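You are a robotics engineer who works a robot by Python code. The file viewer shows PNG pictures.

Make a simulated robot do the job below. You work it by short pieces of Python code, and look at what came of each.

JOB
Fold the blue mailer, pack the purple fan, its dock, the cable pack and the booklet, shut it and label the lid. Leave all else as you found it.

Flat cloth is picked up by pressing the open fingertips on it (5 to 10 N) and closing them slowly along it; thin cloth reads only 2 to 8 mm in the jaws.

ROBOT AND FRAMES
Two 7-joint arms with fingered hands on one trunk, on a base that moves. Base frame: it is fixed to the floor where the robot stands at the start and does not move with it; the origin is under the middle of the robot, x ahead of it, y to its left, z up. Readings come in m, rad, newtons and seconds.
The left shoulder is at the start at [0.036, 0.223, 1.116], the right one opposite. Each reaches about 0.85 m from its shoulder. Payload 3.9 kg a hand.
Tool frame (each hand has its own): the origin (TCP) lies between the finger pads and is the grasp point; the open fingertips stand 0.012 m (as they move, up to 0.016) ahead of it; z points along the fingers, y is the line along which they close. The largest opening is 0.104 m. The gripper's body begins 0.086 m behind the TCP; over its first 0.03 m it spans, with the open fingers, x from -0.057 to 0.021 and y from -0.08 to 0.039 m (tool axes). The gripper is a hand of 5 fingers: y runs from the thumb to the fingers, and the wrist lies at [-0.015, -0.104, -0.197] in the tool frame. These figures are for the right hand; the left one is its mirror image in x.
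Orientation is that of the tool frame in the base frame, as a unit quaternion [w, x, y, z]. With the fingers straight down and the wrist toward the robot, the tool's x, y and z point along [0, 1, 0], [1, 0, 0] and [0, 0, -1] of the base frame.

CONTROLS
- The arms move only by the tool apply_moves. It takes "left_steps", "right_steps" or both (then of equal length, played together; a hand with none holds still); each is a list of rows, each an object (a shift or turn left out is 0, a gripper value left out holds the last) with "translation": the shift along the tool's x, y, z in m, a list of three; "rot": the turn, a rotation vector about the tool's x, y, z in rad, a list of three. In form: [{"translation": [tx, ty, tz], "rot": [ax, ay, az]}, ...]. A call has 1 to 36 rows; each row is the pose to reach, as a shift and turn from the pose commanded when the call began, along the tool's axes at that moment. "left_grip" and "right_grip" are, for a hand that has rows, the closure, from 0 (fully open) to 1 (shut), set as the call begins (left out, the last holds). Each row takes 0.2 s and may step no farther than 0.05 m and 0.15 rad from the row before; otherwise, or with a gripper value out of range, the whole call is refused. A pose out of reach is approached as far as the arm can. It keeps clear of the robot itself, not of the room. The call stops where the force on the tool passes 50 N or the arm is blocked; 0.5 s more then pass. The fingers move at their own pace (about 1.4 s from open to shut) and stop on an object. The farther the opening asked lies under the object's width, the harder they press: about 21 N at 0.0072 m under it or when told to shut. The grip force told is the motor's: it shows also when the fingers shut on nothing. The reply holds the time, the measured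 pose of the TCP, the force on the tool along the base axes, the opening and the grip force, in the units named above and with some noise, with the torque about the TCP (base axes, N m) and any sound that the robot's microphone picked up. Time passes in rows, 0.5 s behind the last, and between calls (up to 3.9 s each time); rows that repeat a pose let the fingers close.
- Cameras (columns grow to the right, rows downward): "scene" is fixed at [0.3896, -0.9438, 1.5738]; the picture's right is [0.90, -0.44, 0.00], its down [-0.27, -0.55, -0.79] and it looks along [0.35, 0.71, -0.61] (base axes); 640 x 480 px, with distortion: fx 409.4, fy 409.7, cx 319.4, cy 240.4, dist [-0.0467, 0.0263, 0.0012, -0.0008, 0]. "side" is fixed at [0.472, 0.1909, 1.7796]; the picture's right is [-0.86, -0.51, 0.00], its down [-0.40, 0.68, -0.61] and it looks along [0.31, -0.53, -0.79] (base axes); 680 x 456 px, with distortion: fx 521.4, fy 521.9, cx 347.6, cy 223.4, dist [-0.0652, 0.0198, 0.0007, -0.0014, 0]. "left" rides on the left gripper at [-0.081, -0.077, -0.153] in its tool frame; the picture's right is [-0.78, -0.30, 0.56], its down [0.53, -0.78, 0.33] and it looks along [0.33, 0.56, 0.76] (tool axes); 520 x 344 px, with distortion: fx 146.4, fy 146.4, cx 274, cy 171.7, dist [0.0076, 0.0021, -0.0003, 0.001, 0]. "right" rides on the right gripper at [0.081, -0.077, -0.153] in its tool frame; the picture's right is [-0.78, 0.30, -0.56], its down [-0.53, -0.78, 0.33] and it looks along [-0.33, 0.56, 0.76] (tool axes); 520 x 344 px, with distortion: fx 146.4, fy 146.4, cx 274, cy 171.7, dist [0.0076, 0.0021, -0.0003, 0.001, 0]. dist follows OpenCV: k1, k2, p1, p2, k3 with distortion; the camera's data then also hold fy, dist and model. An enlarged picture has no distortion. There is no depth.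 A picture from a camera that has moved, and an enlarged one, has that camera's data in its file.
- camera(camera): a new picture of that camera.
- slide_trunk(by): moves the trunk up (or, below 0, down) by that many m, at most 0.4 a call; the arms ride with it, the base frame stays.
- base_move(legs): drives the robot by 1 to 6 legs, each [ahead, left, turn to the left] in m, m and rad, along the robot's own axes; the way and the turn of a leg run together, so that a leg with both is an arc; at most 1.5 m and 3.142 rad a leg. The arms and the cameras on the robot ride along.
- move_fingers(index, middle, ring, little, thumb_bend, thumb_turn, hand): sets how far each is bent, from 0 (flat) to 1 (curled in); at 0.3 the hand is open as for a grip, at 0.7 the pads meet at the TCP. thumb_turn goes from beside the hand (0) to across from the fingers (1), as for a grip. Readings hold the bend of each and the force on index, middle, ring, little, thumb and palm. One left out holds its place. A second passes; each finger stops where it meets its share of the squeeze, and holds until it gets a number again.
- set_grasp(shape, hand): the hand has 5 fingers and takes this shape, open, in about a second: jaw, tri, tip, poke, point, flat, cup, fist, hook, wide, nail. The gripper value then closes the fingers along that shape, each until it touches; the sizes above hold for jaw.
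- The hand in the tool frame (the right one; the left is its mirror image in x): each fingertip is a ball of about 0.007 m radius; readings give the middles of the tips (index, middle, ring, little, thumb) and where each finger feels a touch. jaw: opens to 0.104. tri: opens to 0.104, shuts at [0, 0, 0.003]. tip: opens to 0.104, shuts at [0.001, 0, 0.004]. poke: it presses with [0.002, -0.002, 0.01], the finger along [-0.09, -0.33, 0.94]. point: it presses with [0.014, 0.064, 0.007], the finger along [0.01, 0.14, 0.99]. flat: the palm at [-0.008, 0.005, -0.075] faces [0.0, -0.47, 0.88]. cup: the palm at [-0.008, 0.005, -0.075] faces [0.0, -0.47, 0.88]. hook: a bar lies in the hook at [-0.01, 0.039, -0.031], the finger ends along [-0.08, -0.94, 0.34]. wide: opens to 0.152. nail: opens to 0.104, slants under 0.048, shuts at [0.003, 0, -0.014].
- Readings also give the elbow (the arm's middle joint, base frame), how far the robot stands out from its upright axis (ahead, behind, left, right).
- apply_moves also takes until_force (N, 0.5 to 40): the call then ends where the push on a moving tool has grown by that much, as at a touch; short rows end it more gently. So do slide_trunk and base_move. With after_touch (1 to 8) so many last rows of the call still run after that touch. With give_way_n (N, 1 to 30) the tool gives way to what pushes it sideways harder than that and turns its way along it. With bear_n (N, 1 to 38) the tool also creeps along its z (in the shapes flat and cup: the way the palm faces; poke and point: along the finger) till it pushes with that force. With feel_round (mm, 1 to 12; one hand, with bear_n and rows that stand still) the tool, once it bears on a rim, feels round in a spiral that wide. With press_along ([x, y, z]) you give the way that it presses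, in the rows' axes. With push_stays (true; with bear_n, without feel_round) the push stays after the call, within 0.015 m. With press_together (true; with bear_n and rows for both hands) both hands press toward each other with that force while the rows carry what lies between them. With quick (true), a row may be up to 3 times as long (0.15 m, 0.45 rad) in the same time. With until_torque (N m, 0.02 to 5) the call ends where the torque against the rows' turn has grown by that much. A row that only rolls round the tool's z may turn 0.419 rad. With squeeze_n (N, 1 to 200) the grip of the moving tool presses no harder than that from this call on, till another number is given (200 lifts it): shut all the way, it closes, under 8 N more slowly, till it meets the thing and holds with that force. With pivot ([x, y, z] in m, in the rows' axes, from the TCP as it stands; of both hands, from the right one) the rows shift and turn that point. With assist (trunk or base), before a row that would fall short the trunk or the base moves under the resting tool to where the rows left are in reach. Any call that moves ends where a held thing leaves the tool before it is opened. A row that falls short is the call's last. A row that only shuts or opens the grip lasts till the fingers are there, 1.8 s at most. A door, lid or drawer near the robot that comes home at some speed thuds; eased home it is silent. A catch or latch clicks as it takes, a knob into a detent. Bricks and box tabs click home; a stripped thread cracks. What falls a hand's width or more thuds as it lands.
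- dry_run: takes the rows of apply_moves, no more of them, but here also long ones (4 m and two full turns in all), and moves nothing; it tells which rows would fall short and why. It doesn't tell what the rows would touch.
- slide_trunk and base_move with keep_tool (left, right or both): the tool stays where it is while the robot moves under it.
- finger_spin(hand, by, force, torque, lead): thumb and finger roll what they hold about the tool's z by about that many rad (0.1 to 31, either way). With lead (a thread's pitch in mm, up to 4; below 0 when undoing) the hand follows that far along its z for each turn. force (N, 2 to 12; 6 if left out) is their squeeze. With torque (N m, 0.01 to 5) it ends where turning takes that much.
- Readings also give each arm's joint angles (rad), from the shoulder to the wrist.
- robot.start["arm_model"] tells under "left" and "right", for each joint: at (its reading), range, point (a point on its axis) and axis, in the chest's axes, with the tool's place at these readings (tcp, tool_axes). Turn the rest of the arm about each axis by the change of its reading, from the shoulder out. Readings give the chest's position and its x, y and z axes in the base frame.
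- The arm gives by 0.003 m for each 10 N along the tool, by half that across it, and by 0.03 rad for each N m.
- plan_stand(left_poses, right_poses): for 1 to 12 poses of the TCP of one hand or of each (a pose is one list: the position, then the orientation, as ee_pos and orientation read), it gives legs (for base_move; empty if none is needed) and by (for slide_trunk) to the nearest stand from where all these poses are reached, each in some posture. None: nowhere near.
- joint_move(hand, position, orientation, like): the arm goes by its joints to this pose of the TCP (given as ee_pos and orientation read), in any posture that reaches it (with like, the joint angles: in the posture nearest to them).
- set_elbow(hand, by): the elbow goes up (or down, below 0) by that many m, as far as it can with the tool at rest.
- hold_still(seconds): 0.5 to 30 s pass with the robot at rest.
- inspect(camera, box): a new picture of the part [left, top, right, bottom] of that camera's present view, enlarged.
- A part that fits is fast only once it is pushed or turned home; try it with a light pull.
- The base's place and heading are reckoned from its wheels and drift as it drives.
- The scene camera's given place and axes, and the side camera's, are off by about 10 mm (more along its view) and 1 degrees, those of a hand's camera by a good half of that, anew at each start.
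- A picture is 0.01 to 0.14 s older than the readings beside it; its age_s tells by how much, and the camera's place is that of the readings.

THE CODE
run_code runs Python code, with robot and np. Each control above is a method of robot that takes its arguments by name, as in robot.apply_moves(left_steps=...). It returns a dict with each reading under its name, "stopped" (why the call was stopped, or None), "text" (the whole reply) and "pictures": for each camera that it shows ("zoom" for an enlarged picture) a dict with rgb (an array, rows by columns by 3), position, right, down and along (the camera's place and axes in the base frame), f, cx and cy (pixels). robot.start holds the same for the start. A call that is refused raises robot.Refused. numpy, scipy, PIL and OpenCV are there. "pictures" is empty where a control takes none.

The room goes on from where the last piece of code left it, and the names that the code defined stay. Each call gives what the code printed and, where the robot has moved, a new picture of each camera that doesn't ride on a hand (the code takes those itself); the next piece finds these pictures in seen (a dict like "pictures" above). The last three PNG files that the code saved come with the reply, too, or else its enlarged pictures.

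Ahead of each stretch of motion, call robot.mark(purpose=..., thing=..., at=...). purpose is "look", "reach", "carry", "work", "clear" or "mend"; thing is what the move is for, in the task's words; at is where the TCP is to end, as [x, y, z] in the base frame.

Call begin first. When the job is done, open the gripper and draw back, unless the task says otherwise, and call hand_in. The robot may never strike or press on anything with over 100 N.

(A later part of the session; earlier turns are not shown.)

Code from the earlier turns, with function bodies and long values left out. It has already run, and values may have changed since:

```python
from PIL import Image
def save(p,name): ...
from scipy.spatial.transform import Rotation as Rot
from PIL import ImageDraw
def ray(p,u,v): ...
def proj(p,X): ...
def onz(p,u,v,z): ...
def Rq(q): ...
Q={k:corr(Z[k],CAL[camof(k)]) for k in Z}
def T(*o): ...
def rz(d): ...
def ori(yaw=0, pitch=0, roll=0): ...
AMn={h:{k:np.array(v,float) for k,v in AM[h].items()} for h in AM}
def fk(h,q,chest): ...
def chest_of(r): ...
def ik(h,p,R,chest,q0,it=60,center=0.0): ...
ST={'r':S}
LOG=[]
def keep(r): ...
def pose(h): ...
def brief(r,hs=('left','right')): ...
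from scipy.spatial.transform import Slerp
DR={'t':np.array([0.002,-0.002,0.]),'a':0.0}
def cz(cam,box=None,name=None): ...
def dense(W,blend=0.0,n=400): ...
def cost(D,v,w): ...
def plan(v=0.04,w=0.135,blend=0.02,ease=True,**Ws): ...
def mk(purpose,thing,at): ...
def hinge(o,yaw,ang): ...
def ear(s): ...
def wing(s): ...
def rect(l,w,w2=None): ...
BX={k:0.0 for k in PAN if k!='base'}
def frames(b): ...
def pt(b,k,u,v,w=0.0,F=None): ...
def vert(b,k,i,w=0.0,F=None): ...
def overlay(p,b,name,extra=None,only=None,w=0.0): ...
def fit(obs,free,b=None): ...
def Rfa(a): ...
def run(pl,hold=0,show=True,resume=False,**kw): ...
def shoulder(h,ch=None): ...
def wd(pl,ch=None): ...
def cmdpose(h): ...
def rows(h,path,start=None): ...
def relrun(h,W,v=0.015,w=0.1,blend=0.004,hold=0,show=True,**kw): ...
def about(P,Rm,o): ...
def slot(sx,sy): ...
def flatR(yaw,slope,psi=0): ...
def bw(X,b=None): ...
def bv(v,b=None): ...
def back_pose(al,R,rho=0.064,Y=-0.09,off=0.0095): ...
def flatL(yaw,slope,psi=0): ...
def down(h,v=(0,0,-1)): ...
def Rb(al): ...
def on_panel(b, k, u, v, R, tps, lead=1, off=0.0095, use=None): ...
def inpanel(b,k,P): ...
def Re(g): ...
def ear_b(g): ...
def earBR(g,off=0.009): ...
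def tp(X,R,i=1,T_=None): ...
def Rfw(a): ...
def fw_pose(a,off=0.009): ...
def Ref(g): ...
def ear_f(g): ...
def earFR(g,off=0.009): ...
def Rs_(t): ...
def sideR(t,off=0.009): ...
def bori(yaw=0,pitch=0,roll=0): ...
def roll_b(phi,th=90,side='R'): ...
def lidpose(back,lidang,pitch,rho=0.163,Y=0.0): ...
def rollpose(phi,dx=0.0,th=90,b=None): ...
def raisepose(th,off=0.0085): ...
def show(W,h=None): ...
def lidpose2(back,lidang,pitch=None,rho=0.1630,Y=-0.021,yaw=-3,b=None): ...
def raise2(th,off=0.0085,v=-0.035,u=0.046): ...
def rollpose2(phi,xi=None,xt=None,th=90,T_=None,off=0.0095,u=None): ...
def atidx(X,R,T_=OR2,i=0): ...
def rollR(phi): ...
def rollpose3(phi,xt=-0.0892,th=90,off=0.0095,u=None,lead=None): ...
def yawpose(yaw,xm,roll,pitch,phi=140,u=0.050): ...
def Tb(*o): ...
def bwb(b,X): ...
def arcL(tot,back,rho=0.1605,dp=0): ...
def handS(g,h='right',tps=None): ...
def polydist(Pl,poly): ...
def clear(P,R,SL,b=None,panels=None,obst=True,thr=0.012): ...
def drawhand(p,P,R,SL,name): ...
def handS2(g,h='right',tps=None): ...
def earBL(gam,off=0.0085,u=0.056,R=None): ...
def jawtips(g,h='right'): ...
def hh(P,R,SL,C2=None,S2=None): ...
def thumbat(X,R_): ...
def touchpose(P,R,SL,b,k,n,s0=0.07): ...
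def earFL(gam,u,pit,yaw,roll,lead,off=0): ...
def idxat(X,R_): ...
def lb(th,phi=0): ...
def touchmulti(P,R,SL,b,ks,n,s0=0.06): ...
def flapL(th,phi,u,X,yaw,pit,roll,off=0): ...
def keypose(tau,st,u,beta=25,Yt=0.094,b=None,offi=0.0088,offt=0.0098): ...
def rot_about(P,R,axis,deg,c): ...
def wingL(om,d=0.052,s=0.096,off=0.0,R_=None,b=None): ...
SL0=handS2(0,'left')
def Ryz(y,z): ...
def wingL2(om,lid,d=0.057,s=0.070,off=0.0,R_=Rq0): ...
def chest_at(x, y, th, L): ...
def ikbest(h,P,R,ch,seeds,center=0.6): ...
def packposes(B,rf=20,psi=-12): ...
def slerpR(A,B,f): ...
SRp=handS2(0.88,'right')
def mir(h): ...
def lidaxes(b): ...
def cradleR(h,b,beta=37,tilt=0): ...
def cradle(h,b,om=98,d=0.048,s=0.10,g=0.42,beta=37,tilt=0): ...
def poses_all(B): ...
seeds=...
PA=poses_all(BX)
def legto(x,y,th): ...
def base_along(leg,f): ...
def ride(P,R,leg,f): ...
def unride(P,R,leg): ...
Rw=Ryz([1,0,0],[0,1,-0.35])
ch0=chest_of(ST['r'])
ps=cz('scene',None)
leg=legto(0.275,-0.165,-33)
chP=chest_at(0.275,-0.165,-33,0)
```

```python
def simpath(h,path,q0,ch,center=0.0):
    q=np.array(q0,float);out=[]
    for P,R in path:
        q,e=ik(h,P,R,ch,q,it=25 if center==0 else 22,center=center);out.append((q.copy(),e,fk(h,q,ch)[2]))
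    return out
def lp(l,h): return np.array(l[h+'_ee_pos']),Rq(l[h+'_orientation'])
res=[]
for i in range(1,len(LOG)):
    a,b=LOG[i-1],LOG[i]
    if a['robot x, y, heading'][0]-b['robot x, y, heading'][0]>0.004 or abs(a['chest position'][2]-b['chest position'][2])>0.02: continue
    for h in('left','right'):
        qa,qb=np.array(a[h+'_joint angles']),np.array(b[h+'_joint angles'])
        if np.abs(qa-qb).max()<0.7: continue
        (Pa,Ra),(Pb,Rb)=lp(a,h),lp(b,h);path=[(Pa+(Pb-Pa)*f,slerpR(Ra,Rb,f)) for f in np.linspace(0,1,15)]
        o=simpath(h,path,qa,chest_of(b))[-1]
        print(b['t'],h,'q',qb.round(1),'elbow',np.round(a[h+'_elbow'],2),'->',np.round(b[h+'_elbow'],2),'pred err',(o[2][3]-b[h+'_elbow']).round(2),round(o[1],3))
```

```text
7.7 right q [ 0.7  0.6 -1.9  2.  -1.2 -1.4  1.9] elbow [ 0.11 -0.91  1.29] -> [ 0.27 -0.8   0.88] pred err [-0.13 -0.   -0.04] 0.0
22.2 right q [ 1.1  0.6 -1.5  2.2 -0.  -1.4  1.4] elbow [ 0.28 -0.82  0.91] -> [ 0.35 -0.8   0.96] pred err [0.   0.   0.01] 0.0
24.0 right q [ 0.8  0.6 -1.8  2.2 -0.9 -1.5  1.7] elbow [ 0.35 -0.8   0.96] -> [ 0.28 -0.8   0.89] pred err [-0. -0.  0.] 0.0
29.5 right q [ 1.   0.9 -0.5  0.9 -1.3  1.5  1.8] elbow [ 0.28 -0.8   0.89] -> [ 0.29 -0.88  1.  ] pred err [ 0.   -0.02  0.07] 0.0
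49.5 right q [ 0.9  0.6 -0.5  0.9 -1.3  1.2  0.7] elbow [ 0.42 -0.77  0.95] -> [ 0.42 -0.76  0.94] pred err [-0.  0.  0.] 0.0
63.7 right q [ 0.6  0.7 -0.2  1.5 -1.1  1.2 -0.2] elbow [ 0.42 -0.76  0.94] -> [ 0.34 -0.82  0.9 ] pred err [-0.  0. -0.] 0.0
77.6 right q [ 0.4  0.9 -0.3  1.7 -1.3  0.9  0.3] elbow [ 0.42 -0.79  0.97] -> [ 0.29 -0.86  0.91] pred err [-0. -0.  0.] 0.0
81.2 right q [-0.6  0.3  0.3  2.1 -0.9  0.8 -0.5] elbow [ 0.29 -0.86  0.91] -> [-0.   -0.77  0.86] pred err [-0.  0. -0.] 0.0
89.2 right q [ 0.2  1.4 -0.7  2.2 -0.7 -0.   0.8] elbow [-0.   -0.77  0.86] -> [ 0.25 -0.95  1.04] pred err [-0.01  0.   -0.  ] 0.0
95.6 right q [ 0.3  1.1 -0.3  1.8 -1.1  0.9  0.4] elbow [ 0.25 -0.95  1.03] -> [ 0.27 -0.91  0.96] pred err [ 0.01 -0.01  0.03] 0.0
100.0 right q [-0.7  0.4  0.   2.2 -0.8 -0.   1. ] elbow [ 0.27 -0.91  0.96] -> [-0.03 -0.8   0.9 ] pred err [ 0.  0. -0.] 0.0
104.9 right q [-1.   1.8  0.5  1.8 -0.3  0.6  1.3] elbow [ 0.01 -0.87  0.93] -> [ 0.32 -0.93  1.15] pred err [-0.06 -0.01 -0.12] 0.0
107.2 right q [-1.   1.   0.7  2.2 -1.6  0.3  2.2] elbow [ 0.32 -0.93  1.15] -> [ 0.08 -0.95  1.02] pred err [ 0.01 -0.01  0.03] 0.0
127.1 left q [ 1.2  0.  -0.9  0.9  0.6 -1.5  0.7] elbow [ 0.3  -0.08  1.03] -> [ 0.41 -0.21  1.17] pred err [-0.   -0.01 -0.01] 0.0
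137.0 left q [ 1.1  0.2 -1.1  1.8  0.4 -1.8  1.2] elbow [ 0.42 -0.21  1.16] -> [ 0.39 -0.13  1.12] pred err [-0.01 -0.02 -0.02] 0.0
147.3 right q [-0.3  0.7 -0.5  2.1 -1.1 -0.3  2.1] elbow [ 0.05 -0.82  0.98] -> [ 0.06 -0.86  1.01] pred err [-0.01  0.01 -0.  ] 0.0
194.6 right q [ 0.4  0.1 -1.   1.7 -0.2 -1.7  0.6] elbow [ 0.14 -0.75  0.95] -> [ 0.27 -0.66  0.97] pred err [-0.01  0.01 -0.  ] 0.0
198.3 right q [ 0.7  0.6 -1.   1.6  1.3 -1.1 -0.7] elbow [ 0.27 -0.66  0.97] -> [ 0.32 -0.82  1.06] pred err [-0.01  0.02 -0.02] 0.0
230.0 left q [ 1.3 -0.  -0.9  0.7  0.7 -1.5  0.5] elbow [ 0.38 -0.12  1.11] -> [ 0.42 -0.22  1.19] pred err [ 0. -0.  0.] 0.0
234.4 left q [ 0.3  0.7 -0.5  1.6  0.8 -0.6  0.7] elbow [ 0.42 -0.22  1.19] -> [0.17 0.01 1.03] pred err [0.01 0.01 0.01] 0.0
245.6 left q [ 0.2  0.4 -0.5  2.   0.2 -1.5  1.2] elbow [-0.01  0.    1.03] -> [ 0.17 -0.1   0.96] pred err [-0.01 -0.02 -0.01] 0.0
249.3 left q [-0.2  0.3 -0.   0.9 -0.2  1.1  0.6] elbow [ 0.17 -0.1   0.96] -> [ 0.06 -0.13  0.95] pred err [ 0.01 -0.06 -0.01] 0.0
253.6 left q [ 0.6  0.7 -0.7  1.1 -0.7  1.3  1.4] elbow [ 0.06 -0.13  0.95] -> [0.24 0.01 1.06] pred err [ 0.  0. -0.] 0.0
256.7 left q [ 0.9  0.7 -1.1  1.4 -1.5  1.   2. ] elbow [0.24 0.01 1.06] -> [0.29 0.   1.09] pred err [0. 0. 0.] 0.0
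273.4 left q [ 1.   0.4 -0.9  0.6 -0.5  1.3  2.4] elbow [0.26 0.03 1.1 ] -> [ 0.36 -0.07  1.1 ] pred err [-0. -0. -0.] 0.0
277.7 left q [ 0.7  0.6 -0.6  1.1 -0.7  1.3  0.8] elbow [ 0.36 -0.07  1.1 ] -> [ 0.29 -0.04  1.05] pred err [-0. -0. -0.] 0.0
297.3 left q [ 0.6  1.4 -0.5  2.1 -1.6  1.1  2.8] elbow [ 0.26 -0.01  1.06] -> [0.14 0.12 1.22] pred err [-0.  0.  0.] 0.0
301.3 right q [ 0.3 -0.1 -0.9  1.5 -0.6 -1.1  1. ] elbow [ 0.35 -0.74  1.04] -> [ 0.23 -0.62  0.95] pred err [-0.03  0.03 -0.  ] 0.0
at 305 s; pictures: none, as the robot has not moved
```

```python
def armS(pts):
    Sx=[];L=[]
    for a,c,ra,rc,l in((pts[2],pts[3],0.05,0.055,'upper'),(pts[3],pts[5],0.055,0.04,'fore')):
        for s in np.linspace(0,1,7): Sx.append(np.r_[a*(1-s)+c*s,ra*(1-s)+rc*s]);L.append(l)
    Sx.append(np.r_[pts[5],0.05]);L.append('wj')
    return np.array(Sx),np.array(L)
def densify(W,P0R0,v=0.04,w=0.135,blend=0.02):
    D=dense([P0R0]+list(W),blend);C=cost(D,v,w);n=int(np.ceil(C[-1]));idx=np.interp(np.arange(1,n+1)/n*C[-1],C,np.arange(len(C)));ar=np.arange(len(C))
    P=np.stack([np.interp(idx,ar,D[0][:,i]) for i in range(3)],1);return list(zip(P,Slerp(ar,D[1])(np.clip(idx,0,ar[-1])).as_matrix()))
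def simrep(name,h,path,q0,ch,SL=None,b=None,thr=0.05,hthr=0.02,show=True):
    o=simpath(h,path,q0,ch);lo,hi=AMn[h]['range'].T;qs=np.array([a[0] for a in o]);m=np.minimum(qs-lo,hi-qs);worst={}
    for (q,e,pts),(P,R) in zip(o,path):
        for k,l,d in clear(np.zeros(3),np.eye(3),armS(pts),b,thr=thr)+(clear(P,R,SL,b,thr=hthr) if SL else []):
            if d<worst.get(k,(0,999))[1]: worst[k]=(l,d)
    wdv=[np.linalg.norm(a[2][5]-a[2][1]) for a in o]
    if show: print(' ',name,len(path),'err %.3f'%max(a[1] for a in o),'margin %.2f j%d'%(m.min(),m.min(0).argmin()+1),'wd %.2f-%.2f'%(min(wdv),max(wdv)),'q',qs[-1].round(1),'el',o[-1][2][3].round(2),worst)
    return qs[-1]
up=lambda PR,dz:(np.array(PR[0],float)+[0,0,dz],PR[1])
def fanpick(roll=25): return (np.array([1.012,0.152,0.812]),ori(-87.6,0,roll))
def seq(A,B,L,q0=None):
    chA=chest_at(*A,L);chB=chest_at(*B,L);y0=BX['yaw'];print('A',A,'B',B,'L',L)
    SLh=handS2(0.55,'left')
    rd=(np.array([0.84,-0.05,1.11-0.14+L]),ori(-75,0,25));q,e=ik('left',*rd,chA,q0 if q0 is not None else [0.3,1.2,0,2.1,1.2,-1.3,-0.3],center=0.1);print('  ready',q.round(2))
    fp=fanpick();q=simrep('toFan','left',densify([up(fp,0.05),fp],rd),q,chA,SLh,BX)
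    c1=(np.array([0.93,0.07,0.95]),ori(-75,0,22));q=simrep('lift','left',densify([up(fp,0.05),c1],fp),q,chA,SLh,BX)
    P,R,_,_=fk('left',q,chB);print('  after drive',P.round(3))
    fb=(bw([0.012,0.008,0.013]),ori(y0-18,0,22));via=(bw([-0.045,0.19,0.125]),ori(y0-50,0,8))
    q=simrep('fanIn','left',densify([via,(bw([-0.005,0.02,0.115]),ori(y0-18,0,20)),fb],(P,R)),q,chB,SLh,BX)
    via=(bw([-0.045,0.17,0.11]),ori(y0-40,0,0));out=(bw([0.03,0.27,0.11]),ori(y0-25,0,0))
    dp=(np.array([0.971,-0.0795,0.815]),ori(-20,5,0));db=(bw([-0.028,0.06,0.016]),ori(y0-40,0,0))
    q=simrep('toDock','left',densify([(bw([-0.005,0.02,0.105]),ori(y0-25,0,10)),via,out,up(dp,0.03),dp],fb),q,chB,SLh,BX)
    q=simrep('dockIn','left',densify([up(dp,0.03),out,via,up(db,0.085),db],dp),q,chB,SLh,BX)
    cp=(np.array([1.038,-0.168,0.811]),ori(-73,0,42));cb=(bw([0.0,-0.052,0.037]),ori(y0-70,0,42))
    out2=(bw([0.04,0.28,0.11]),ori(y0-50,0,20));via2=(bw([-0.045,0.18,0.11]),ori(y0-65,0,15))
    q=simrep('toCab','left',densify([up(db,0.085),via2,out2,(np.array([0.98,-0.14,0.86]),cp[1]),cp],db),q,chB,SLh,BX)
    q=simrep('cabIn','left',densify([(np.array([0.98,-0.14,0.86]),cp[1]),out2,via2,up(cb,0.07),cb],cp),q,chB,SLh,BX)
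    bp=(np.array([0.691,0.231,0.811]),ori(15.5));bb=(bw([-0.01,-0.04,0.048]),ori(y0-45))
    ov=(np.array([0.71,0.02,0.92]),ori(-30,0,0))
    q=simrep('toBook','left',densify([up(cb,0.07),via2,ov,up(bp,0.09),bp],cb),q,chB,SL0,BX)
    q=simrep('bookIn','left',densify([up(bp,0.09),ov,via,up(bb,0.06),bb],bp),q,chB,SL0,BX)
    return q
_=seq((0.28,-0.165,-30),(0.215,-0.225,-22),0.06)
_=seq((0.32,-0.16,-30),(0.255,-0.225,-22),0.14)
ps=cz('scene',[180,300,420,480]);im=Image.fromarray(ps['rgb'].astype(np.uint8));d=ImageDraw.Draw(im)
for u,v in proj(ps,np.c_[np.full(20,0.54),np.linspace(-0.7,0.3,20),np.full(20,0.2)]): d.ellipse([u-2,v-2,u+2,v+2],fill=(255,255,0))
im.save('a.png')
```

```text
A (0.28, -0.165, -30) B (0.215, -0.225, -22) L 0.06
  ready [ 0.22  1.39  0.08  2.16  1.32 -1.15 -0.33]
  toFan 9 err 0.000 margin 0.45 j4 wd 0.36-0.60 q [ 0.6  1.  -0.1  0.7  1.6 -1.2 -1.9] el [0.64 0.21 1.03] {'wally': ('upper', 6), 'shelf': ('palm', -2), 'table': ('f0', -1)}
  lift 5 err 0.000 margin 0.78 j6 wd 0.45-0.59 q [-0.2  1.3  0.3  1.7  1.6 -1.  -1. ] el [0.58 0.29 1.11] {'wally': ('upper', 1), 'shelf': ('palm', -2)}
  after drive [0.826 0.098 0.95 ]
  fanIn 15 err 0.000 margin 0.10 j6 wd 0.29-0.43 q [ 0.8  0.2 -1.1  1.8  0.  -1.7  0.7] el [ 0.54 -0.05  0.94] {'wally': ('upper', 22), 'wL': ('f3', 0), 'lid': ('f3', 12), 'back': ('f3', 10), 'base': ('f0', -2), 'table': ('f0', 2)}
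  toDock 16 err 0.000 margin 0.26 j4 wd 0.31-0.57 q [ 0.8  0.6 -0.5  1.   0.7 -0.9  0. ] el [0.58 0.08 1.  ] {'back': ('f2', 16), 'lid': ('f3', 13), 'wL': ('f3', -4), 'oL': ('f0', 19), 'sL': ('f1', 18), 'iL': ('f1', 18), 'shelf': ('wj', 46), 'table': ('thumb', 2)}
  dockIn 14 err 0.000 margin 0.27 j4 wd 0.31-0.54 q [ 0.5  0.6 -0.8  2.   0.6 -1.3  0.3] el [0.51 0.08 0.93] {'shelf': ('wj', 47), 'wL': ('f3', -2), 'oL': ('thumb', 13), 'sL': ('thumb', 13), 'iL': ('thumb', 13), 'eFL': ('thumb', 16), 'front': ('thumb', 6), 'base': ('f1', 3), 'table': ('f1', 7)}
  toCab 16 err 0.000 margin 0.25 j4 wd 0.30-0.61 q [ 1.   0.4 -0.7  0.6  1.1 -0.5 -1.3] el [ 0.61 -0.    1.02] {'front': ('thumb', 15), 'eFL': ('thumb', 15), 'oL': ('thumb', 12), 'sL': ('thumb', 12), 'iL': ('thumb', 12), 'wL': ('f2', 6), 'table': ('f0', -3)}
  cabIn 18 err 0.000 margin 0.22 j4 wd 0.30-0.58 q [ 0.7  0.3 -1.2  1.9  0.  -1.3 -0. ] el [ 0.54 -0.02  0.93] {'wL': ('f2', 6), 'oL': ('f0', 18), 'sL': ('thumb', 17), 'iL': ('thumb', 17), 'oR': ('f0', 11), 'sR': ('palm', 6), 'iR': ('f0', 5), 'front': ('thumb', 8), 'eFR': ('f0', 9), 'eBR': ('f0', 17)}
  toBook 22 err 0.000 margin 0.22 j4 wd 0.30-0.40 q [ 0.8  1.9 -1.6  1.9  0.4 -0.5  1.7] el [0.4  0.29 1.23] {'eFR': ('f0', 18), 'eBR': ('f0', 8), 'oR': ('f0', 5), 'sR': ('f0', 0), 'iR': ('f0', 0), 'wL': ('f3', 2), 'wally': ('upper', 5), 'table': ('f1', 1)}
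  bookIn 20 err 0.000 margin 0.24 j4 wd 0.30-0.41 q [ 0.8  0.4 -0.9  1.9  0.6 -1.4  0.4] el [ 0.56 -0.01  0.95] {'wally': ('upper', 7), 'wL': ('f3', -3), 'sL': ('f1', 19), 'iL': ('f1', 19), 'lid': ('f3', 4), 'tuck': ('wj', 41), 'back': ('f3', 7), 'front': ('thumb', 19)}
A (0.32, -0.16, -30) B (0.255, -0.225, -22) L 0.14
  ready [ 0.12  1.4   0.1   2.26  1.27 -1.16 -0.22]
  toFan 11 err 0.000 margin 0.32 j4 wd 0.33-0.60 q [ 0.4  0.9 -0.   0.7  1.6 -1.1 -2.1] el [0.65 0.21 1.08] {'wally': ('upper', -7), 'shelf': ('f3', -13), 'board': ('palm', 15), 'table': ('f0', -1)}
  lift 5 err 0.000 margin 0.79 j4 wd 0.44-0.59 q [-0.3  1.2  0.3  1.7  1.5 -0.9 -1. ] el [0.58 0.3  1.15] {'wally': ('upper', -10), 'shelf': ('palm', -2)}
  after drive [0.827 0.088 0.95 ]
  fanIn 15 err 0.000 margin 0.24 j4 wd 0.30-0.46 q [ 0.4  0.1 -1.   1.6 -0.3 -1.5  0.6] el [ 0.48 -0.05  0.96] {'wally': ('upper', 23), 'wL': ('f3', 2), 'lid': ('f3', 12), 'back': ('f3', 10), 'base': ('f0', -2), 'table': ('f0', 2)}
  toDock 16 err 0.000 margin 0.29 j4 wd 0.32-0.58 q [ 0.6  0.5 -0.3  1.   0.6 -0.8 -0. ] el [0.57 0.06 1.04] {'back': ('f2', 16), 'lid': ('f3', 13), 'wL': ('f3', -4), 'oL': ('f0', 19), 'sL': ('f1', 18), 'iL': ('f1', 18), 'shelf': ('wj', 46), 'table': ('thumb', 2)}
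  dockIn 14 err 0.000 margin 0.30 j4 wd 0.32-0.55 q [ 0.2  0.4 -0.7  1.9  0.4 -1.1  0.2] el [0.47 0.07 0.97] {'shelf': ('wj', 47), 'wL': ('f3', -2), 'oL': ('thumb', 13), 'sL': ('thumb', 13), 'iL': ('thumb', 13), 'eFL': ('thumb', 16), 'front': ('thumb', 6), 'base': ('f1', 3), 'table': ('f1', 7)}
  toCab 16 err 0.000 margin 0.28 j4 wd 0.31-0.62 q [ 0.9  0.4 -0.7  0.4  1.3 -0.3 -1.6] el [ 0.62 -0.02  1.08] {'front': ('thumb', 15), 'eFL': ('thumb', 15), 'oL': ('thumb', 12), 'sL': ('thumb', 12), 'iL': ('thumb', 12), 'wL': ('f2', 6), 'table': ('f0', -3)}
  cabIn 18 err 0.000 margin 0.26 j4 wd 0.31-0.59 q [ 0.4  0.2 -1.1  1.8 -0.2 -1.1 -0.1] el [ 0.5  -0.01  0.97] {'wL': ('f2', 6), 'oL': ('f0', 18), 'sL': ('thumb', 17), 'iL': ('thumb', 17), 'oR': ('f0', 11), 'sR': ('palm', 6), 'iR': ('f0', 5), 'front': ('thumb', 8), 'eFR': ('f0', 9), 'eBR': ('f0', 17)}
  toBook 22 err 0.000 margin 0.25 j4 wd 0.31-0.42 q [ 0.4  1.7 -1.5  1.8 -0.1 -0.5  2.3] el [0.47 0.29 1.28] {'eFR': ('f0', 18), 'eBR': ('f0', 8), 'oR': ('f0', 5), 'sR': ('f0', 0), 'iR': ('f0', 0), 'wL': ('f3', 2), 'wally': ('upper', 7), 'table': ('f1', 1)}
  bookIn 20 err 0.000 margin 0.26 j4 wd 0.31-0.43 q [ 0.5  0.3 -0.9  1.8  0.4 -1.2  0.3] el [ 0.53 -0.01  0.99] {'wally': ('upper', 7), 'wL': ('f3', -3), 'sL': ('f1', 19), 'iL': ('f1', 19), 'lid': ('f3', 4), 'tuck': ('wj', 41), 'back': ('f3', 7), 'front': ('thumb', 19)}
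at 305 s; pictures: a.png
```

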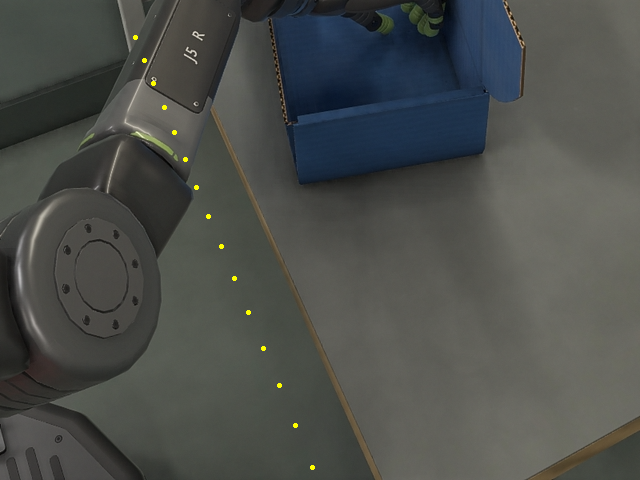

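```python
def swivels(h,P,R,ch,q0,step=0.08,n=40):
    lo,hi=AMn[h]['range'].T;q0,e=ik(h,P,R,ch,q0);out=[(q0,fk(h,q0,ch)[2][3])]
    for sg in(1,-1):
        q=q0.copy();last=None
        for i in range(n):
            Pq,Rm,pts,ax=fk(h,q,ch);J=np.r_[np.cross(ax,Pq-pts).T,ax.T];nv=np.linalg.svd(J)[2][-1]
            if last is None: nv=nv*np.sign(np.cross(ax[:3],pts[3]-pts[:3])[:,2]@nv[:3])*sg
            elif nv@last<0: nv=-nv
            last=nv;q,e=ik(h,P,R,ch,q+step*nv,it=10)
            if e>0.002 or np.minimum(q-lo,hi-q).min()<0.03: break
            (out.append if sg==1 else (lambda a:out.insert(0,a)))((q.copy(),fk(h,q,ch)[2][3]))
    return out
for A,L in(((0.28,-0.165,-30),0.06),((0.30,-0.18,-30),0.10)):
  chA=chest_at(*A,L);SLh=handS2(0.55,'left');print(A,L)
  for rd in ((np.array([0.83,-0.03,0.97+L]),ori(-80,0,30)),):
    sw=swivels('left',*rd,chA,[0.3,1.2,0,2.1,1.2,-1.3,-0.3])
    for q,el in sw[:int(len(sw)*0.45):2]:
        print(q.round(2),el.round(2));fp=fanpick(28)
        q=simrep('toFan','left',densify([(np.array([0.92,0.13,0.91]),fp[1]),up(fp,0.04),fp],rd),q,chA,SLh,BX,thr=0.07)
        q=simrep('lift','left',densify([up(fp,0.04),(np.array([0.97,0.13,0.93]),fp[1])],fp),q,chA,SLh,BX,thr=0.07)
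```

```text
(0.28, -0.165, -30) 0.06
[ 0.44  0.58  0.47  2.22  0.95 -1.94 -0.86] [0.61 0.12 0.94]
  toFan 10 err 0.000 margin 0.12 j6 wd 0.34-0.59 q [ 0.6  0.8  0.5  0.8  1.  -1.4 -2. ] el [0.64 0.16 0.99] {'disp': ('upper', 51), 'label': ('upper', 56), 'wally': ('wj', 47), 'table': ('f0', -1)}
  lift 4 err 0.000 margin 0.33 j6 wd 0.52-0.58 q [ 0.4  0.8  0.6  1.3  1.1 -1.7 -1.6] el [0.62 0.17 0.98] {'wally': ('wj', 48)}
[ 0.39  0.66  0.44  2.22  1.02 -1.86 -0.8 ] [0.61 0.15 0.95]
  toFan 10 err 0.000 margin 0.20 j6 wd 0.34-0.59 q [ 0.5  0.8  0.5  0.8  1.1 -1.4 -2. ] el [0.64 0.16 0.99] {'wally': ('wj', 47), 'table': ('f0', -1)}
  lift 4 err 0.000 margin 0.38 j6 wd 0.52-0.58 q [ 0.4  0.8  0.6  1.3  1.2 -1.6 -1.6] el [0.62 0.19 0.98] {'wally': ('wj', 48)}
[ 0.34  0.75  0.42  2.22  1.07 -1.77 -0.74] [0.6  0.17 0.96]
  toFan 10 err 0.000 margin 0.29 j6 wd 0.34-0.59 q [ 0.5  0.8  0.4  0.8  1.2 -1.4 -2. ] el [0.64 0.17 0.99] {'wally': ('wj', 47), 'table': ('f0', -1)}
  lift 4 err 0.000 margin 0.44 j6 wd 0.52-0.58 q [ 0.4  0.9  0.5  1.3  1.2 -1.6 -1.6] el [0.61 0.2  0.99] {'wally': ('wj', 48)}
[ 0.28  0.84  0.4   2.22  1.12 -1.67 -0.69] [0.6  0.2  0.97]
  toFan 10 err 0.000 margin 0.37 j4 wd 0.34-0.59 q [ 0.5  0.9  0.3  0.8  1.3 -1.3 -2. ] el [0.63 0.18 1.  ] {'wally': ('wj', 47), 'table': ('f0', -1)}
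  lift 4 err 0.000 margin 0.50 j6 wd 0.52-0.58 q [ 0.3  0.9  0.5  1.3  1.3 -1.5 -1.6] el [0.61 0.22 1.  ] {'wally': ('wj', 48)}
[ 0.22  0.93  0.39  2.22  1.17 -1.57 -0.65] [0.59 0.22 0.99]
  toFan 10 err 0.000 margin 0.37 j4 wd 0.34-0.59 q [ 0.5  0.9  0.3  0.8  1.3 -1.3 -2. ] el [0.63 0.19 1.  ] {'wally': ('wj', 47), 'table': ('f0', -1)}
  lift 4 err 0.000 margin 0.56 j6 wd 0.52-0.58 q [ 0.3  1.   0.4  1.3  1.4 -1.4 -1.6] el [0.6  0.23 1.01] {'wally': ('wj', 48)}
[ 0.16  1.02  0.38  2.22  1.21 -1.48 -0.61] [0.59 0.25 1.02]
  toFan 10 err 0.000 margin 0.37 j4 wd 0.34-0.59 q [ 0.5  0.9  0.2  0.8  1.4 -1.3 -2. ] el [0.63 0.19 1.01] {'wally': ('upper', 45), 'table': ('f0', -1)}
  lift 4 err 0.000 margin 0.63 j6 wd 0.52-0.58 q [ 0.2  1.   0.4  1.3  1.5 -1.4 -1.6] el [0.6  0.24 1.02] {'wally': ('wj', 48)}
[ 0.08  1.11  0.39  2.22  1.25 -1.38 -0.58] [0.58 0.26 1.04]
  toFan 10 err 0.000 margin 0.37 j4 wd 0.34-0.59 q [ 0.5  0.9  0.1  0.8  1.5 -1.2 -2. ] el [0.63 0.2  1.01] {'wally': ('upper', 31), 'table': ('f0', -1)}
  lift 4 err 0.000 margin 0.69 j6 wd 0.52-0.58 q [ 0.2  1.1  0.3  1.3  1.5 -1.3 -1.6] el [0.59 0.25 1.03] {'wally': ('upper', 42)}
[-0.01  1.19  0.42  2.22  1.28 -1.29 -0.55] [0.58 0.28 1.06]
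  toFan 10 err 0.000 margin 0.37 j4 wd 0.34-0.59 q [ 0.5  1.   0.1  0.8  1.5 -1.2 -2. ] el [0.63 0.21 1.02] {'wally': ('upper', 18), 'table': ('f0', -1)}
  lift 4 err 0.000 margin 0.75 j6 wd 0.52-0.58 q [ 0.1  1.1  0.3  1.3  1.6 -1.3 -1.6] el [0.59 0.26 1.05] {'wally': ('upper', 33)}
(0.3, -0.18, -30) 0.1
[ 0.37  0.59  0.52  2.26  1.   -1.95 -0.85] [0.61 0.12 0.97]
  toFan 10 err 0.000 margin 0.12 j6 wd 0.33-0.60 q [ 0.5  0.7  0.6  0.7  1.1 -1.4 -2.1] el [0.65 0.15 1.02] {'wally': ('wj', 47), 'table': ('f0', -1)}
  lift 4 err 0.000 margin 0.38 j6 wd 0.52-0.59 q [ 0.3  0.7  0.7  1.3  1.1 -1.6 -1.7] el [0.61 0.17 1.  ] {'wally': ('wj', 48)}
[ 0.31  0.68  0.5   2.26  1.06 -1.86 -0.79] [0.61 0.15 0.98]
  toFan 10 err 0.000 margin 0.20 j6 wd 0.33-0.60 q [ 0.5  0.8  0.5  0.7  1.1 -1.4 -2.1] el [0.64 0.15 1.02] {'wally': ('wj', 47), 'table': ('f0', -1)}
  lift 4 err 0.000 margin 0.43 j6 wd 0.52-0.59 q [ 0.3  0.8  0.6  1.3  1.2 -1.6 -1.7] el [0.61 0.18 1.01] {'wally': ('wj', 48)}
[ 0.25  0.76  0.49  2.26  1.11 -1.76 -0.74] [0.6  0.17 1.  ]
  toFan 10 err 0.000 margin 0.29 j6 wd 0.33-0.60 q [ 0.4  0.8  0.4  0.7  1.2 -1.3 -2.1] el [0.64 0.16 1.02] {'wally': ('wj', 47), 'table': ('f0', -1)}
  lift 4 err 0.000 margin 0.49 j6 wd 0.52-0.59 q [ 0.2  0.8  0.6  1.3  1.2 -1.5 -1.7] el [0.6  0.19 1.01] {'wally': ('wj', 48)}
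[ 0.18  0.85  0.48  2.26  1.16 -1.67 -0.69] [0.6  0.2  1.01]
  toFan 10 err 0.000 margin 0.33 j4 wd 0.33-0.60 q [ 0.4  0.8  0.4  0.7  1.3 -1.3 -2.1] el [0.64 0.17 1.03] {'wally': ('wj', 47), 'table': ('f0', -1)}
  lift 4 err 0.000 margin 0.55 j6 wd 0.52-0.59 q [ 0.2  0.9  0.5  1.3  1.3 -1.5 -1.7] el [0.6  0.21 1.02] {'wally': ('wj', 48)}
[ 0.11  0.94  0.48  2.26  1.2  -1.57 -0.65] [0.59 0.22 1.03]
  toFan 10 err 0.000 margin 0.33 j4 wd 0.33-0.60 q [ 0.4  0.8  0.3  0.7  1.3 -1.3 -2.1] el [0.64 0.17 1.03] {'wally': ('wj', 47), 'table': ('f0', -1)}
  lift 4 err 0.000 margin 0.61 j6 wd 0.52-0.59 q [ 0.1  0.9  0.5  1.3  1.4 -1.4 -1.6] el [0.59 0.22 1.03] {'wally': ('wj', 48)}
[ 0.03  1.02  0.49  2.26  1.24 -1.48 -0.62] [0.59 0.24 1.06]
  toFan 10 err 0.000 margin 0.33 j4 wd 0.33-0.60 q [ 0.4  0.9  0.2  0.7  1.4 -1.2 -2.1] el [0.64 0.18 1.03] {'wally': ('wj', 47), 'table': ('f0', -1)}
  lift 4 err 0.000 margin 0.67 j6 wd 0.52-0.59 q [ 0.1  1.   0.4  1.3  1.5 -1.3 -1.6] el [0.59 0.23 1.04] {'wally': ('wj', 48)}
[-0.06  1.1   0.52  2.26  1.27 -1.38 -0.59] [0.58 0.26 1.08]
  toFan 10 err 0.000 margin 0.33 j4 wd 0.33-0.60 q [ 0.4  0.9  0.2  0.7  1.5 -1.2 -2.1] el [0.64 0.18 1.04] {'wally': ('upper', 37), 'table': ('f0', -1)}
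  lift 4 err 0.000 margin 0.73 j6 wd 0.52-0.59 q [ 0.   1.   0.4  1.3  1.5 -1.3 -1.6] el [0.59 0.24 1.06] {'wally': ('wj', 48)}
at 305 s; pictures: none, as the robot has not moved
```

```python
STA=(0.29,-0.175,-30);STB=(0.235,-0.235,-22);LV=0.08
def restand(P,R,s0,s1):
    Z=rz(s1[2]-s0[2]);return np.array([s1[0],s1[1],0])+Z@(np.array(P)-[s0[0],s0[1],0]),Z@R
def standnow(): b=ST['r']['robot x, y, heading'];return (b[0],b[1],np.degrees(b[2]))
Pwait,Rwait=restand(bw([0.025,-0.26,0.16+0.14-LV]),Rw,STB,standnow());print(Pwait)
PR,RR=pose('right')
WR=[(PR+bv([-0.014,0,0.04]),RR),(PR+bv([-0.055,-0.01,0.115]),RR),(bw([-0.06,-0.13,0.18]),slerpR(RR,Rwait,0.5)),(Pwait,Rwait)]
pl=plan(right=WR,v=0.04,blend=0.025)
print([c for c in [clear(P,R,SRp,BX,thr=0.025) for P,R in pl['right']] if c])
qR=simrep('out','right',pl['right'],ST['r']['right_joint angles'],chest_of(ST['r']),SRp,BX)
leg=legto(*STA)
for f in np.linspace(0,1,5): P,R=ride(Pwait,Rwait,leg,f);print(P.round(3),clear(P,R,SRp,BX,thr=0.08))
print(clear(P-[0,0,0.14-LV],R,SRp,BX,thr=0.08))
rr=robot.dry_run(right_steps=rows('right',pl['right']));print(rr['text'].split('\n')[0])
if 'every row' in rr['text']:
    mk('clear','blue mailer',Pwait);r=run(pl,resume=True)
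```

```text
[ 0.6004 -0.6237  1.0218]
[[('base', 'thumb', 22), ('back', 'f2', 12), ('lid', 'f2', 12)], [('lid', 'f2', 23)]]
  out 14 err 0.000 margin 0.39 j2 wd 0.36-0.56 q [ 0.4  0.9 -0.5  1.5  2.2 -0.8  0.1] el [ 0.23 -0.9   1.08] {'back': ('f2', 12), 'lid': ('f2', 12)}
[ 0.6   -0.624  1.022] []
[ 0.601 -0.619  1.022] []
[ 0.602 -0.614  1.022] [('wR', 'f0', 80)]
[ 0.604 -0.609  1.022] [('wR', 'f0', 77)]
[ 0.607 -0.605  1.022] [('wR', 'f0', 73)]
[('wR', 'f0', 70)]
every row is in reach
t 307.9 stopped: None
  left pos [0.4929, -0.0847, 1.0858] F [-0.8, -0.4, 0.1] T [0.05, -0.01, -0.03] w 0.101 g 0.0 ff [0.0, 0.0, 0.1, 0.1, 0.0, 0.0] q [0.64, 1.4, -0.48, 2.1, -1.63, 1.1, 2.75]
  right pos [0.5989, -0.6282, 1.0238] F [0.2, -0.4, 0.8] T [0.0, 0.0, -0.04] w 0.0128 g 0.1 ff [0.0, 0.0, 0.0, 0.0, 0.1, 0.1] q [0.36, 0.88, -0.36, 1.55, 2.07, -0.85, 0.13]
   right joints allow a turn about the tool's z of [2.618, -1.571]
  err right [-1.5 -4.5  2. ] mm [-0.1  0.1 -0. ] deg
at 308 s; pictures: scene, side
```

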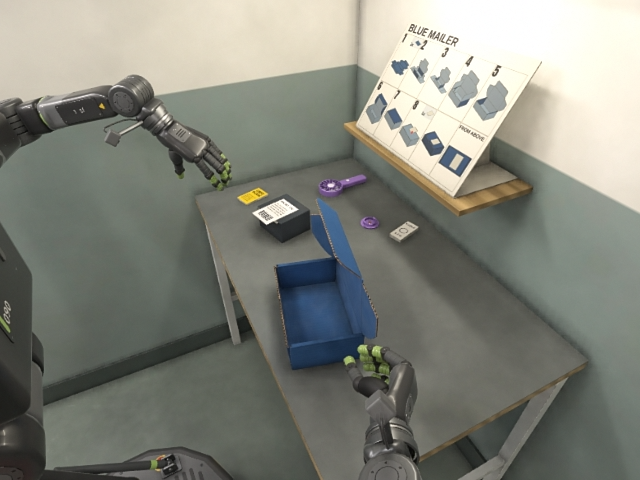

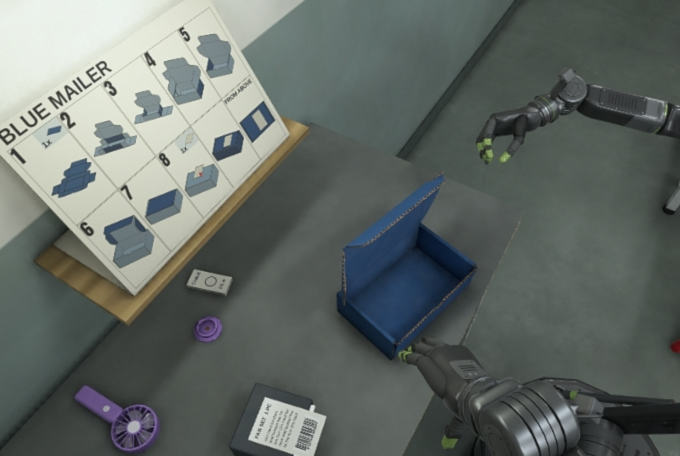

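```python
Q['fa']=cz('scene',[305,160,380,215]);Q['fb']=cz('side',[65,372,175,456])
def drawcirc(p,name,circs,lines=()):
    im=Image.fromarray(p['rgb'].astype(np.uint8));d=ImageDraw.Draw(im);th=np.linspace(0,2*np.pi,48)
    for c,rr in circs:
        for u,v in proj(p,np.array(c)+np.c_[rr*np.cos(th),rr*np.sin(th),0*th]): d.ellipse([u-1,v-1,u+1,v+1],fill=(255,255,0))
    for V in lines:
        V=np.array(V);V=np.r_[V,V[:1]]
        for a,b in zip(V[:-1],V[1:]):
            for u,v in proj(p,np.linspace(a,b,max(2,int(np.linalg.norm(a-b)/0.004)))): d.ellipse([u-1,v-1,u+1,v+1],fill=(255,60,60))
    im.save(name)
def rect(c,yaw,l,w): return [np.array(c)+rz(yaw)@np.array([a*l/2,b*w/2,0]) for a,b in((1,1),(1,-1),(-1,-1),(-1,1))]
for k,n in(('fa','a.png'),('fb','b.png')): drawcirc(Q[k],n,[([0.951,0.149,0.8225],0.041)],[rect([1.043,0.153,0.8215],2.4,0.104,0.035)])
Q['bx']=cz('scene',[255,190,400,380]);save(Q['bx'],'c.png')
```

```text
at 308 s; pictures: a.png, b.png, c.png
```

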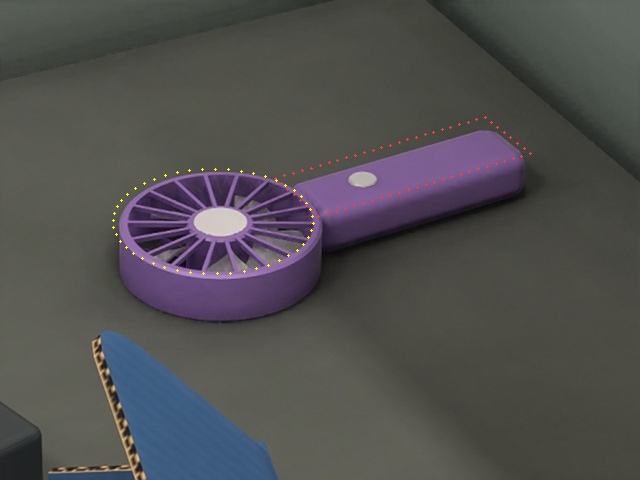

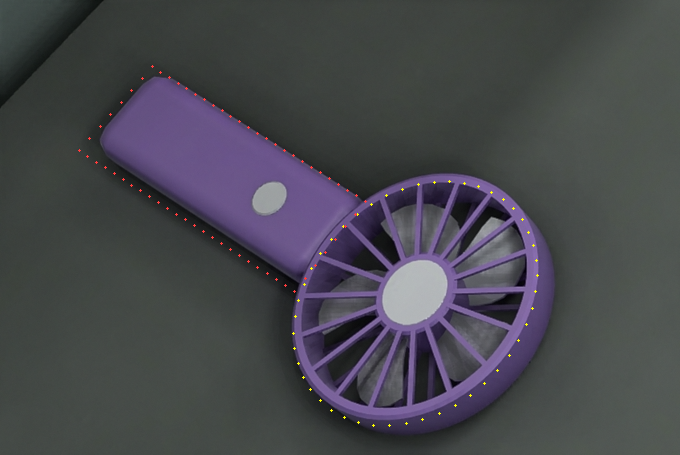

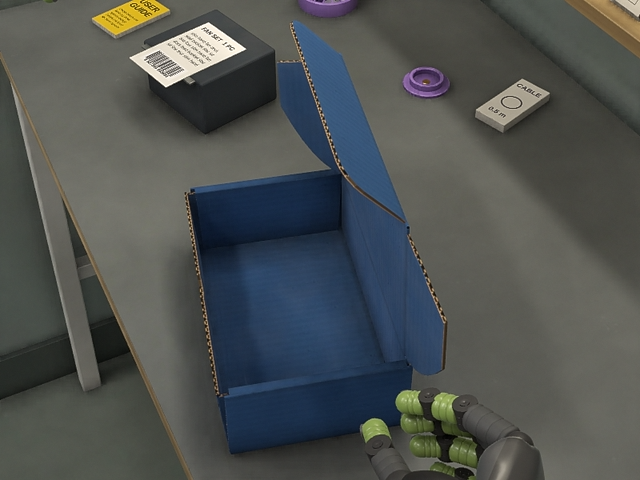

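```python
print('hub',T(('fa',220,221),('fb',415,292)));print('button',T(('fa',362,179),('fb',269,198)))
print('end',T(('fa',507,141),('fb',128,107)))
for z in(0.8225,):
    print([onz(Q['fa'],u,v,z).round(4) for u,v in((120,226),(322,222),(220,171),(221,281))])
    print([onz(Q['fb'],u,v,z).round(4) for u,v in((294,330),(539,255),(455,174),(378,419))])
print('handle edges',[onz(Q['fb'],u,v,0.812).round(4) for u,v in((165,78),(360,199),(106,156),(298,281))])
Q['da']=cz('scene',[350,200,425,256]);Q['db']=cz('side',[170,255,260,350])
drawcirc(Q['da'],'a.png',[([0.971,-0.0795,0.813],0.021),([0.971,-0.0795,0.8035],0.03)],[rect([1.038,-0.168,0.8115],17,0.09,0.042)])
drawcirc(Q['db'],'b.png',[([0.971,-0.0795,0.813],0.021),([0.971,-0.0795,0.8035],0.03)],[rect([1.038,-0.168,0.8115],17,0.09,0.042)])
Q['ka']=cz('scene',[230,175,320,245]);drawcirc(Q['ka'],'c.png',[],[rect([0.691,0.231,0.8075],15.5,0.089,0.056),rect([0.696,0.016,0.876],14,0.114,0.076)])
```

```text
hub (array([0.9532, 0.1472, 0.8227]), [0.0001, 0.0001])
button (array([1.0214, 0.15  , 0.8228]), [0.0003, 0.0003])
end (array([1.0926, 0.1525, 0.8206]), [0.0004, 0.0004])
[array([0.915 , 0.1625, 0.8225]), array([0.9901, 0.1278, 0.8225]), array([0.9716, 0.183 , 0.8225]), array([0.9326, 0.1065, 0.8225])]
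[array([0.9802, 0.1777, 0.8225]), array([0.9251, 0.1159, 0.8225]), array([0.971 , 0.1101, 0.8225]), array([0.9338, 0.184 , 0.8225])]
handle edges [array([1.0944, 0.1378, 0.812 ]), array([0.9994, 0.1331, 0.812 ]), array([1.0904, 0.1689, 0.812 ]), array([0.9971, 0.165 , 0.812 ])]
at 308 s; pictures: a.png, b.png, c.png
```

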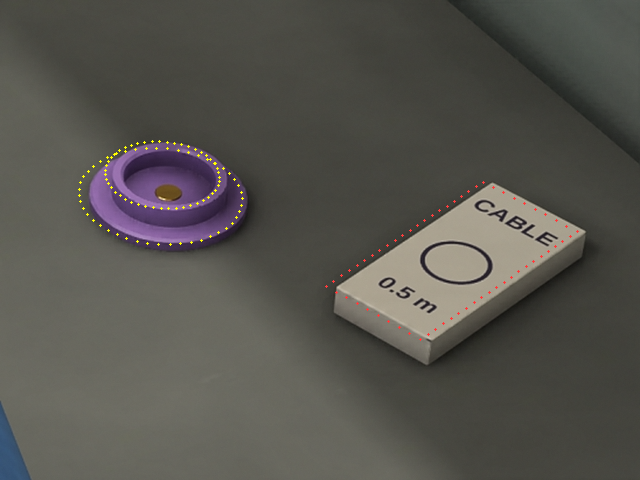

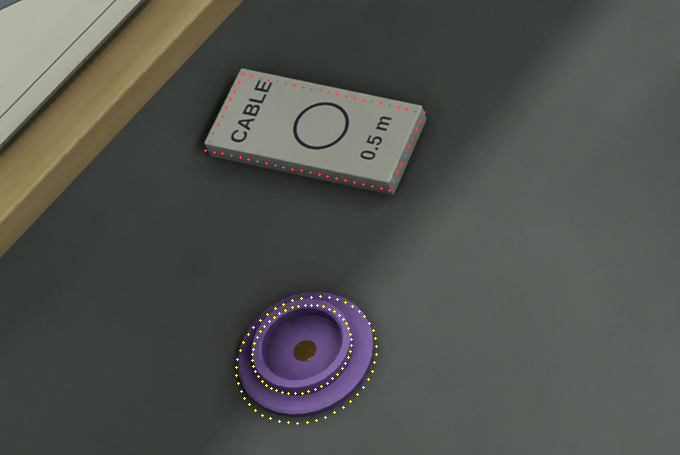

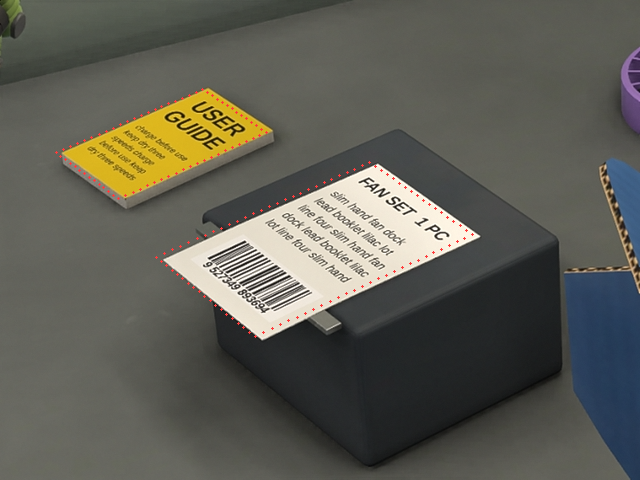

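```python
def toCam(X): return rz(-DR['a'])@(np.array(X,float)-DR['t'])
def toBase(X): return rz(DR['a'])@np.array(X,float)+DR['t']
gd=T(('da',168,192),('db',305,350));print('gold',gd)
cc=[T(('da',*a),('db',*b))[0] for a,b in(((585,231),(241,69)),((490,183),(205,144)),((335,290),(390,181)),((430,339),(422,105)))];print(np.round(cc,4));cc=np.array(cc)
dv=(cc[0]+cc[1]-cc[2]-cc[3])/2;print(cc.mean(0),np.linalg.norm(dv),np.degrees(np.arctan2(dv[1],dv[0])),np.linalg.norm(cc[0]-cc[1]),np.linalg.norm(cc[2]-cc[3]))
print('ring',[onz(Q['da'],u,v,0.813).round(4) for u,v in((108,174),(227,176))],'base',[onz(Q['da'],u,v,0.8035).round(4) for u,v in((89,194),(247,200))])
kk=np.array([onz(Q['ka'],u,v,0.8075) for u,v in((273,131),(208,88),(62,155),(126,196))]);dk=(kk[0]+kk[1]-kk[2]-kk[3])/2;print(kk.round(4),kk.mean(0),np.linalg.norm(dk),np.degrees(np.arctan2(dk[1],dk[0])),np.linalg.norm(kk[0]-kk[1]))
IT={'hub':toCam([0.9532,0.1472,0.8227]),'btn':toCam([1.0214,0.1500,0.8228]),'dock':toCam(gd[0]),'cable':toCam(cc.mean(0)),'book':toCam(kk.mean(0))}
IY={'fan':2.3,'cable':float(np.degrees(np.arctan2(dv[1],dv[0]))),'book':float(np.degrees(np.arctan2(dk[1],dk[0])))}
chA=chest_at(*STA,LV);rd=(np.array([0.83,-0.03,0.97+LV]),ori(-80,0,30))
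Pr,Rr=restand(rd[0]+[0,0,0.14-LV],rd[1],STA,standnow());print(Pr)
qrd,e=ik('left',Pr,Rr,chest_of(ST['r']),[0.22,0.85,0.45,2.24,1.14,-1.65,-0.69]);print(qrd.round(2),e)
q0=np.array(ST['r']['left_joint angles'])
for f in np.linspace(0,1,7):
    P,R,pts,_=fk('left',q0+(qrd-q0)*f,chest_of(ST['r']));print(P.round(3),pts[3].round(2),clear(P,R,SL0,BX,thr=0.1))
for f in np.linspace(0,1,5):
    b_,t_=base_along(leg,f);P,R,pts,_=fk('left',qrd,chest_at(b_[0],b_[1],t_,0.14));print(P.round(3),pts[3].round(2),clear(P,R,SL0,BX,thr=0.1),clear(np.zeros(3),np.eye(3),armS(pts),BX,thr=0.1))
```

```text
gold (array([ 0.9728, -0.0816,  0.8061]), [0.0002, 0.0002])
[[ 1.0894 -0.1764  0.8123]
 [ 1.0764 -0.1368  0.8122]
 [ 0.9908 -0.1644  0.812 ]
 [ 1.0035 -0.2034  0.8129]]
[ 1.0401 -0.1703  0.8124] 0.08997556376583662 17.659926566158035 0.041695919333265906 0.041055558557922894
ring [array([ 0.9534, -0.0699,  0.813 ]), array([ 0.9918, -0.0907,  0.813 ])] base [array([ 0.9479, -0.0666,  0.8035]), array([ 0.998 , -0.096 ,  0.8035])]
[[0.7447 0.216  0.8075]
 [0.7291 0.2701 0.8075]
 [0.6426 0.2429 0.8075]
 [0.6597 0.1931 0.8075]] [0.694  0.2305 0.8075] 0.08935522968101871 16.27894559626204 0.05628402865646208
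[ 0.475  -0.0197  1.11  ]
[ 0.21  0.85  0.41  2.22  1.13 -1.65 -0.69] 5.300305018145722e-06
[ 0.492 -0.083  1.084] [0.14 0.12 1.22] []
[ 0.529 -0.192  1.196] [0.15 0.11 1.19] []
[ 0.557 -0.187  1.332] [0.16 0.1  1.17] []
[ 0.584 -0.091  1.385] [0.16 0.09 1.14] []
[ 0.595 -0.     1.319] [0.16 0.08 1.11] []
[0.559 0.017 1.201] [0.16 0.06 1.08] []
[ 0.475 -0.02   1.11 ] [0.15 0.05 1.06] []
[ 0.473 -0.022  1.111] [0.15 0.05 1.06] [] []
[ 0.561 -0.005  1.111] [0.25 0.11 1.06] [] []
[ 0.65  -0.001  1.111] [0.36 0.16 1.06] [] []
[ 0.74  -0.009  1.111] [0.47 0.19 1.06] [] []
[ 0.827 -0.031  1.111] [0.59 0.2  1.06] [('shelf', 'f2', 80), ('board', 'f3', 99)] [('wally', 'upper', 93)]
at 308 s; pictures: none, as the robot has not moved
```

```python
mk('reach','purple fan',[1.014,0.150,0.812])
r=keep(robot.joint_move(hand='left',position=Pr.tolist(),orientation=list(map(float,qR_(Rr))) if 'qR_' in globals() else [float(a) for a in np.roll(Rot.from_matrix(Rr).as_quat(),1)],like=qrd.tolist()));brief(r);print(r['left_elbow'],r['stands out'])
assert not r['stopped'] and r['left_elbow'][1]<0.075
r=keep(robot.base_move(legs=[legto(*STA)]));brief(r);print(r['robot x, y, heading'],r['left_elbow'])
assert not r['stopped']
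r=keep(robot.slide_trunk(by=LV-0.14));brief(r);print(r['robot x, y, heading'],r['left_elbow'],r['chest position'],r['chest axes'],chest_at(*standnow(),LV))
```

```text
t 313.4 stopped: None
  left pos [0.4746, -0.0193, 1.1104] F [-0.6, -0.3, -0.4] T [-0.01, -0.02, 0.02] w 0.101 g 0.2 ff [0.0, 0.0, 0.0, 0.1, 0.1, 0.0] q [-0.04, 1.15, 0.42, 2.22, 1.26, -1.33, -0.57]
  right pos [0.5982, -0.6278, 1.0242] F [0.0, 0.3, -0.7] T [0.0, 0.01, -0.02] w 0.0128 g 0.1 ff [0.1, 0.0, 0.0, 0.1, 0.0, 0.1] q [0.36, 0.88, -0.36, 1.55, 2.07, -0.86, 0.13]
[0.0981, 0.0938, 1.1349] [0.543, 0.315, 0.602, 0.544]
Traceback (most recent call last):
  File "code195", line 3, in <module>
    assert not r['stopped'] and r['left_elbow'][1]<0.075
           ^^^^^^^^^^^^^^^^^^^^^^^^^^^^^^^^^^^^^^^^^^^^^
AssertionError
at 313 s; pictures: scene, side
```

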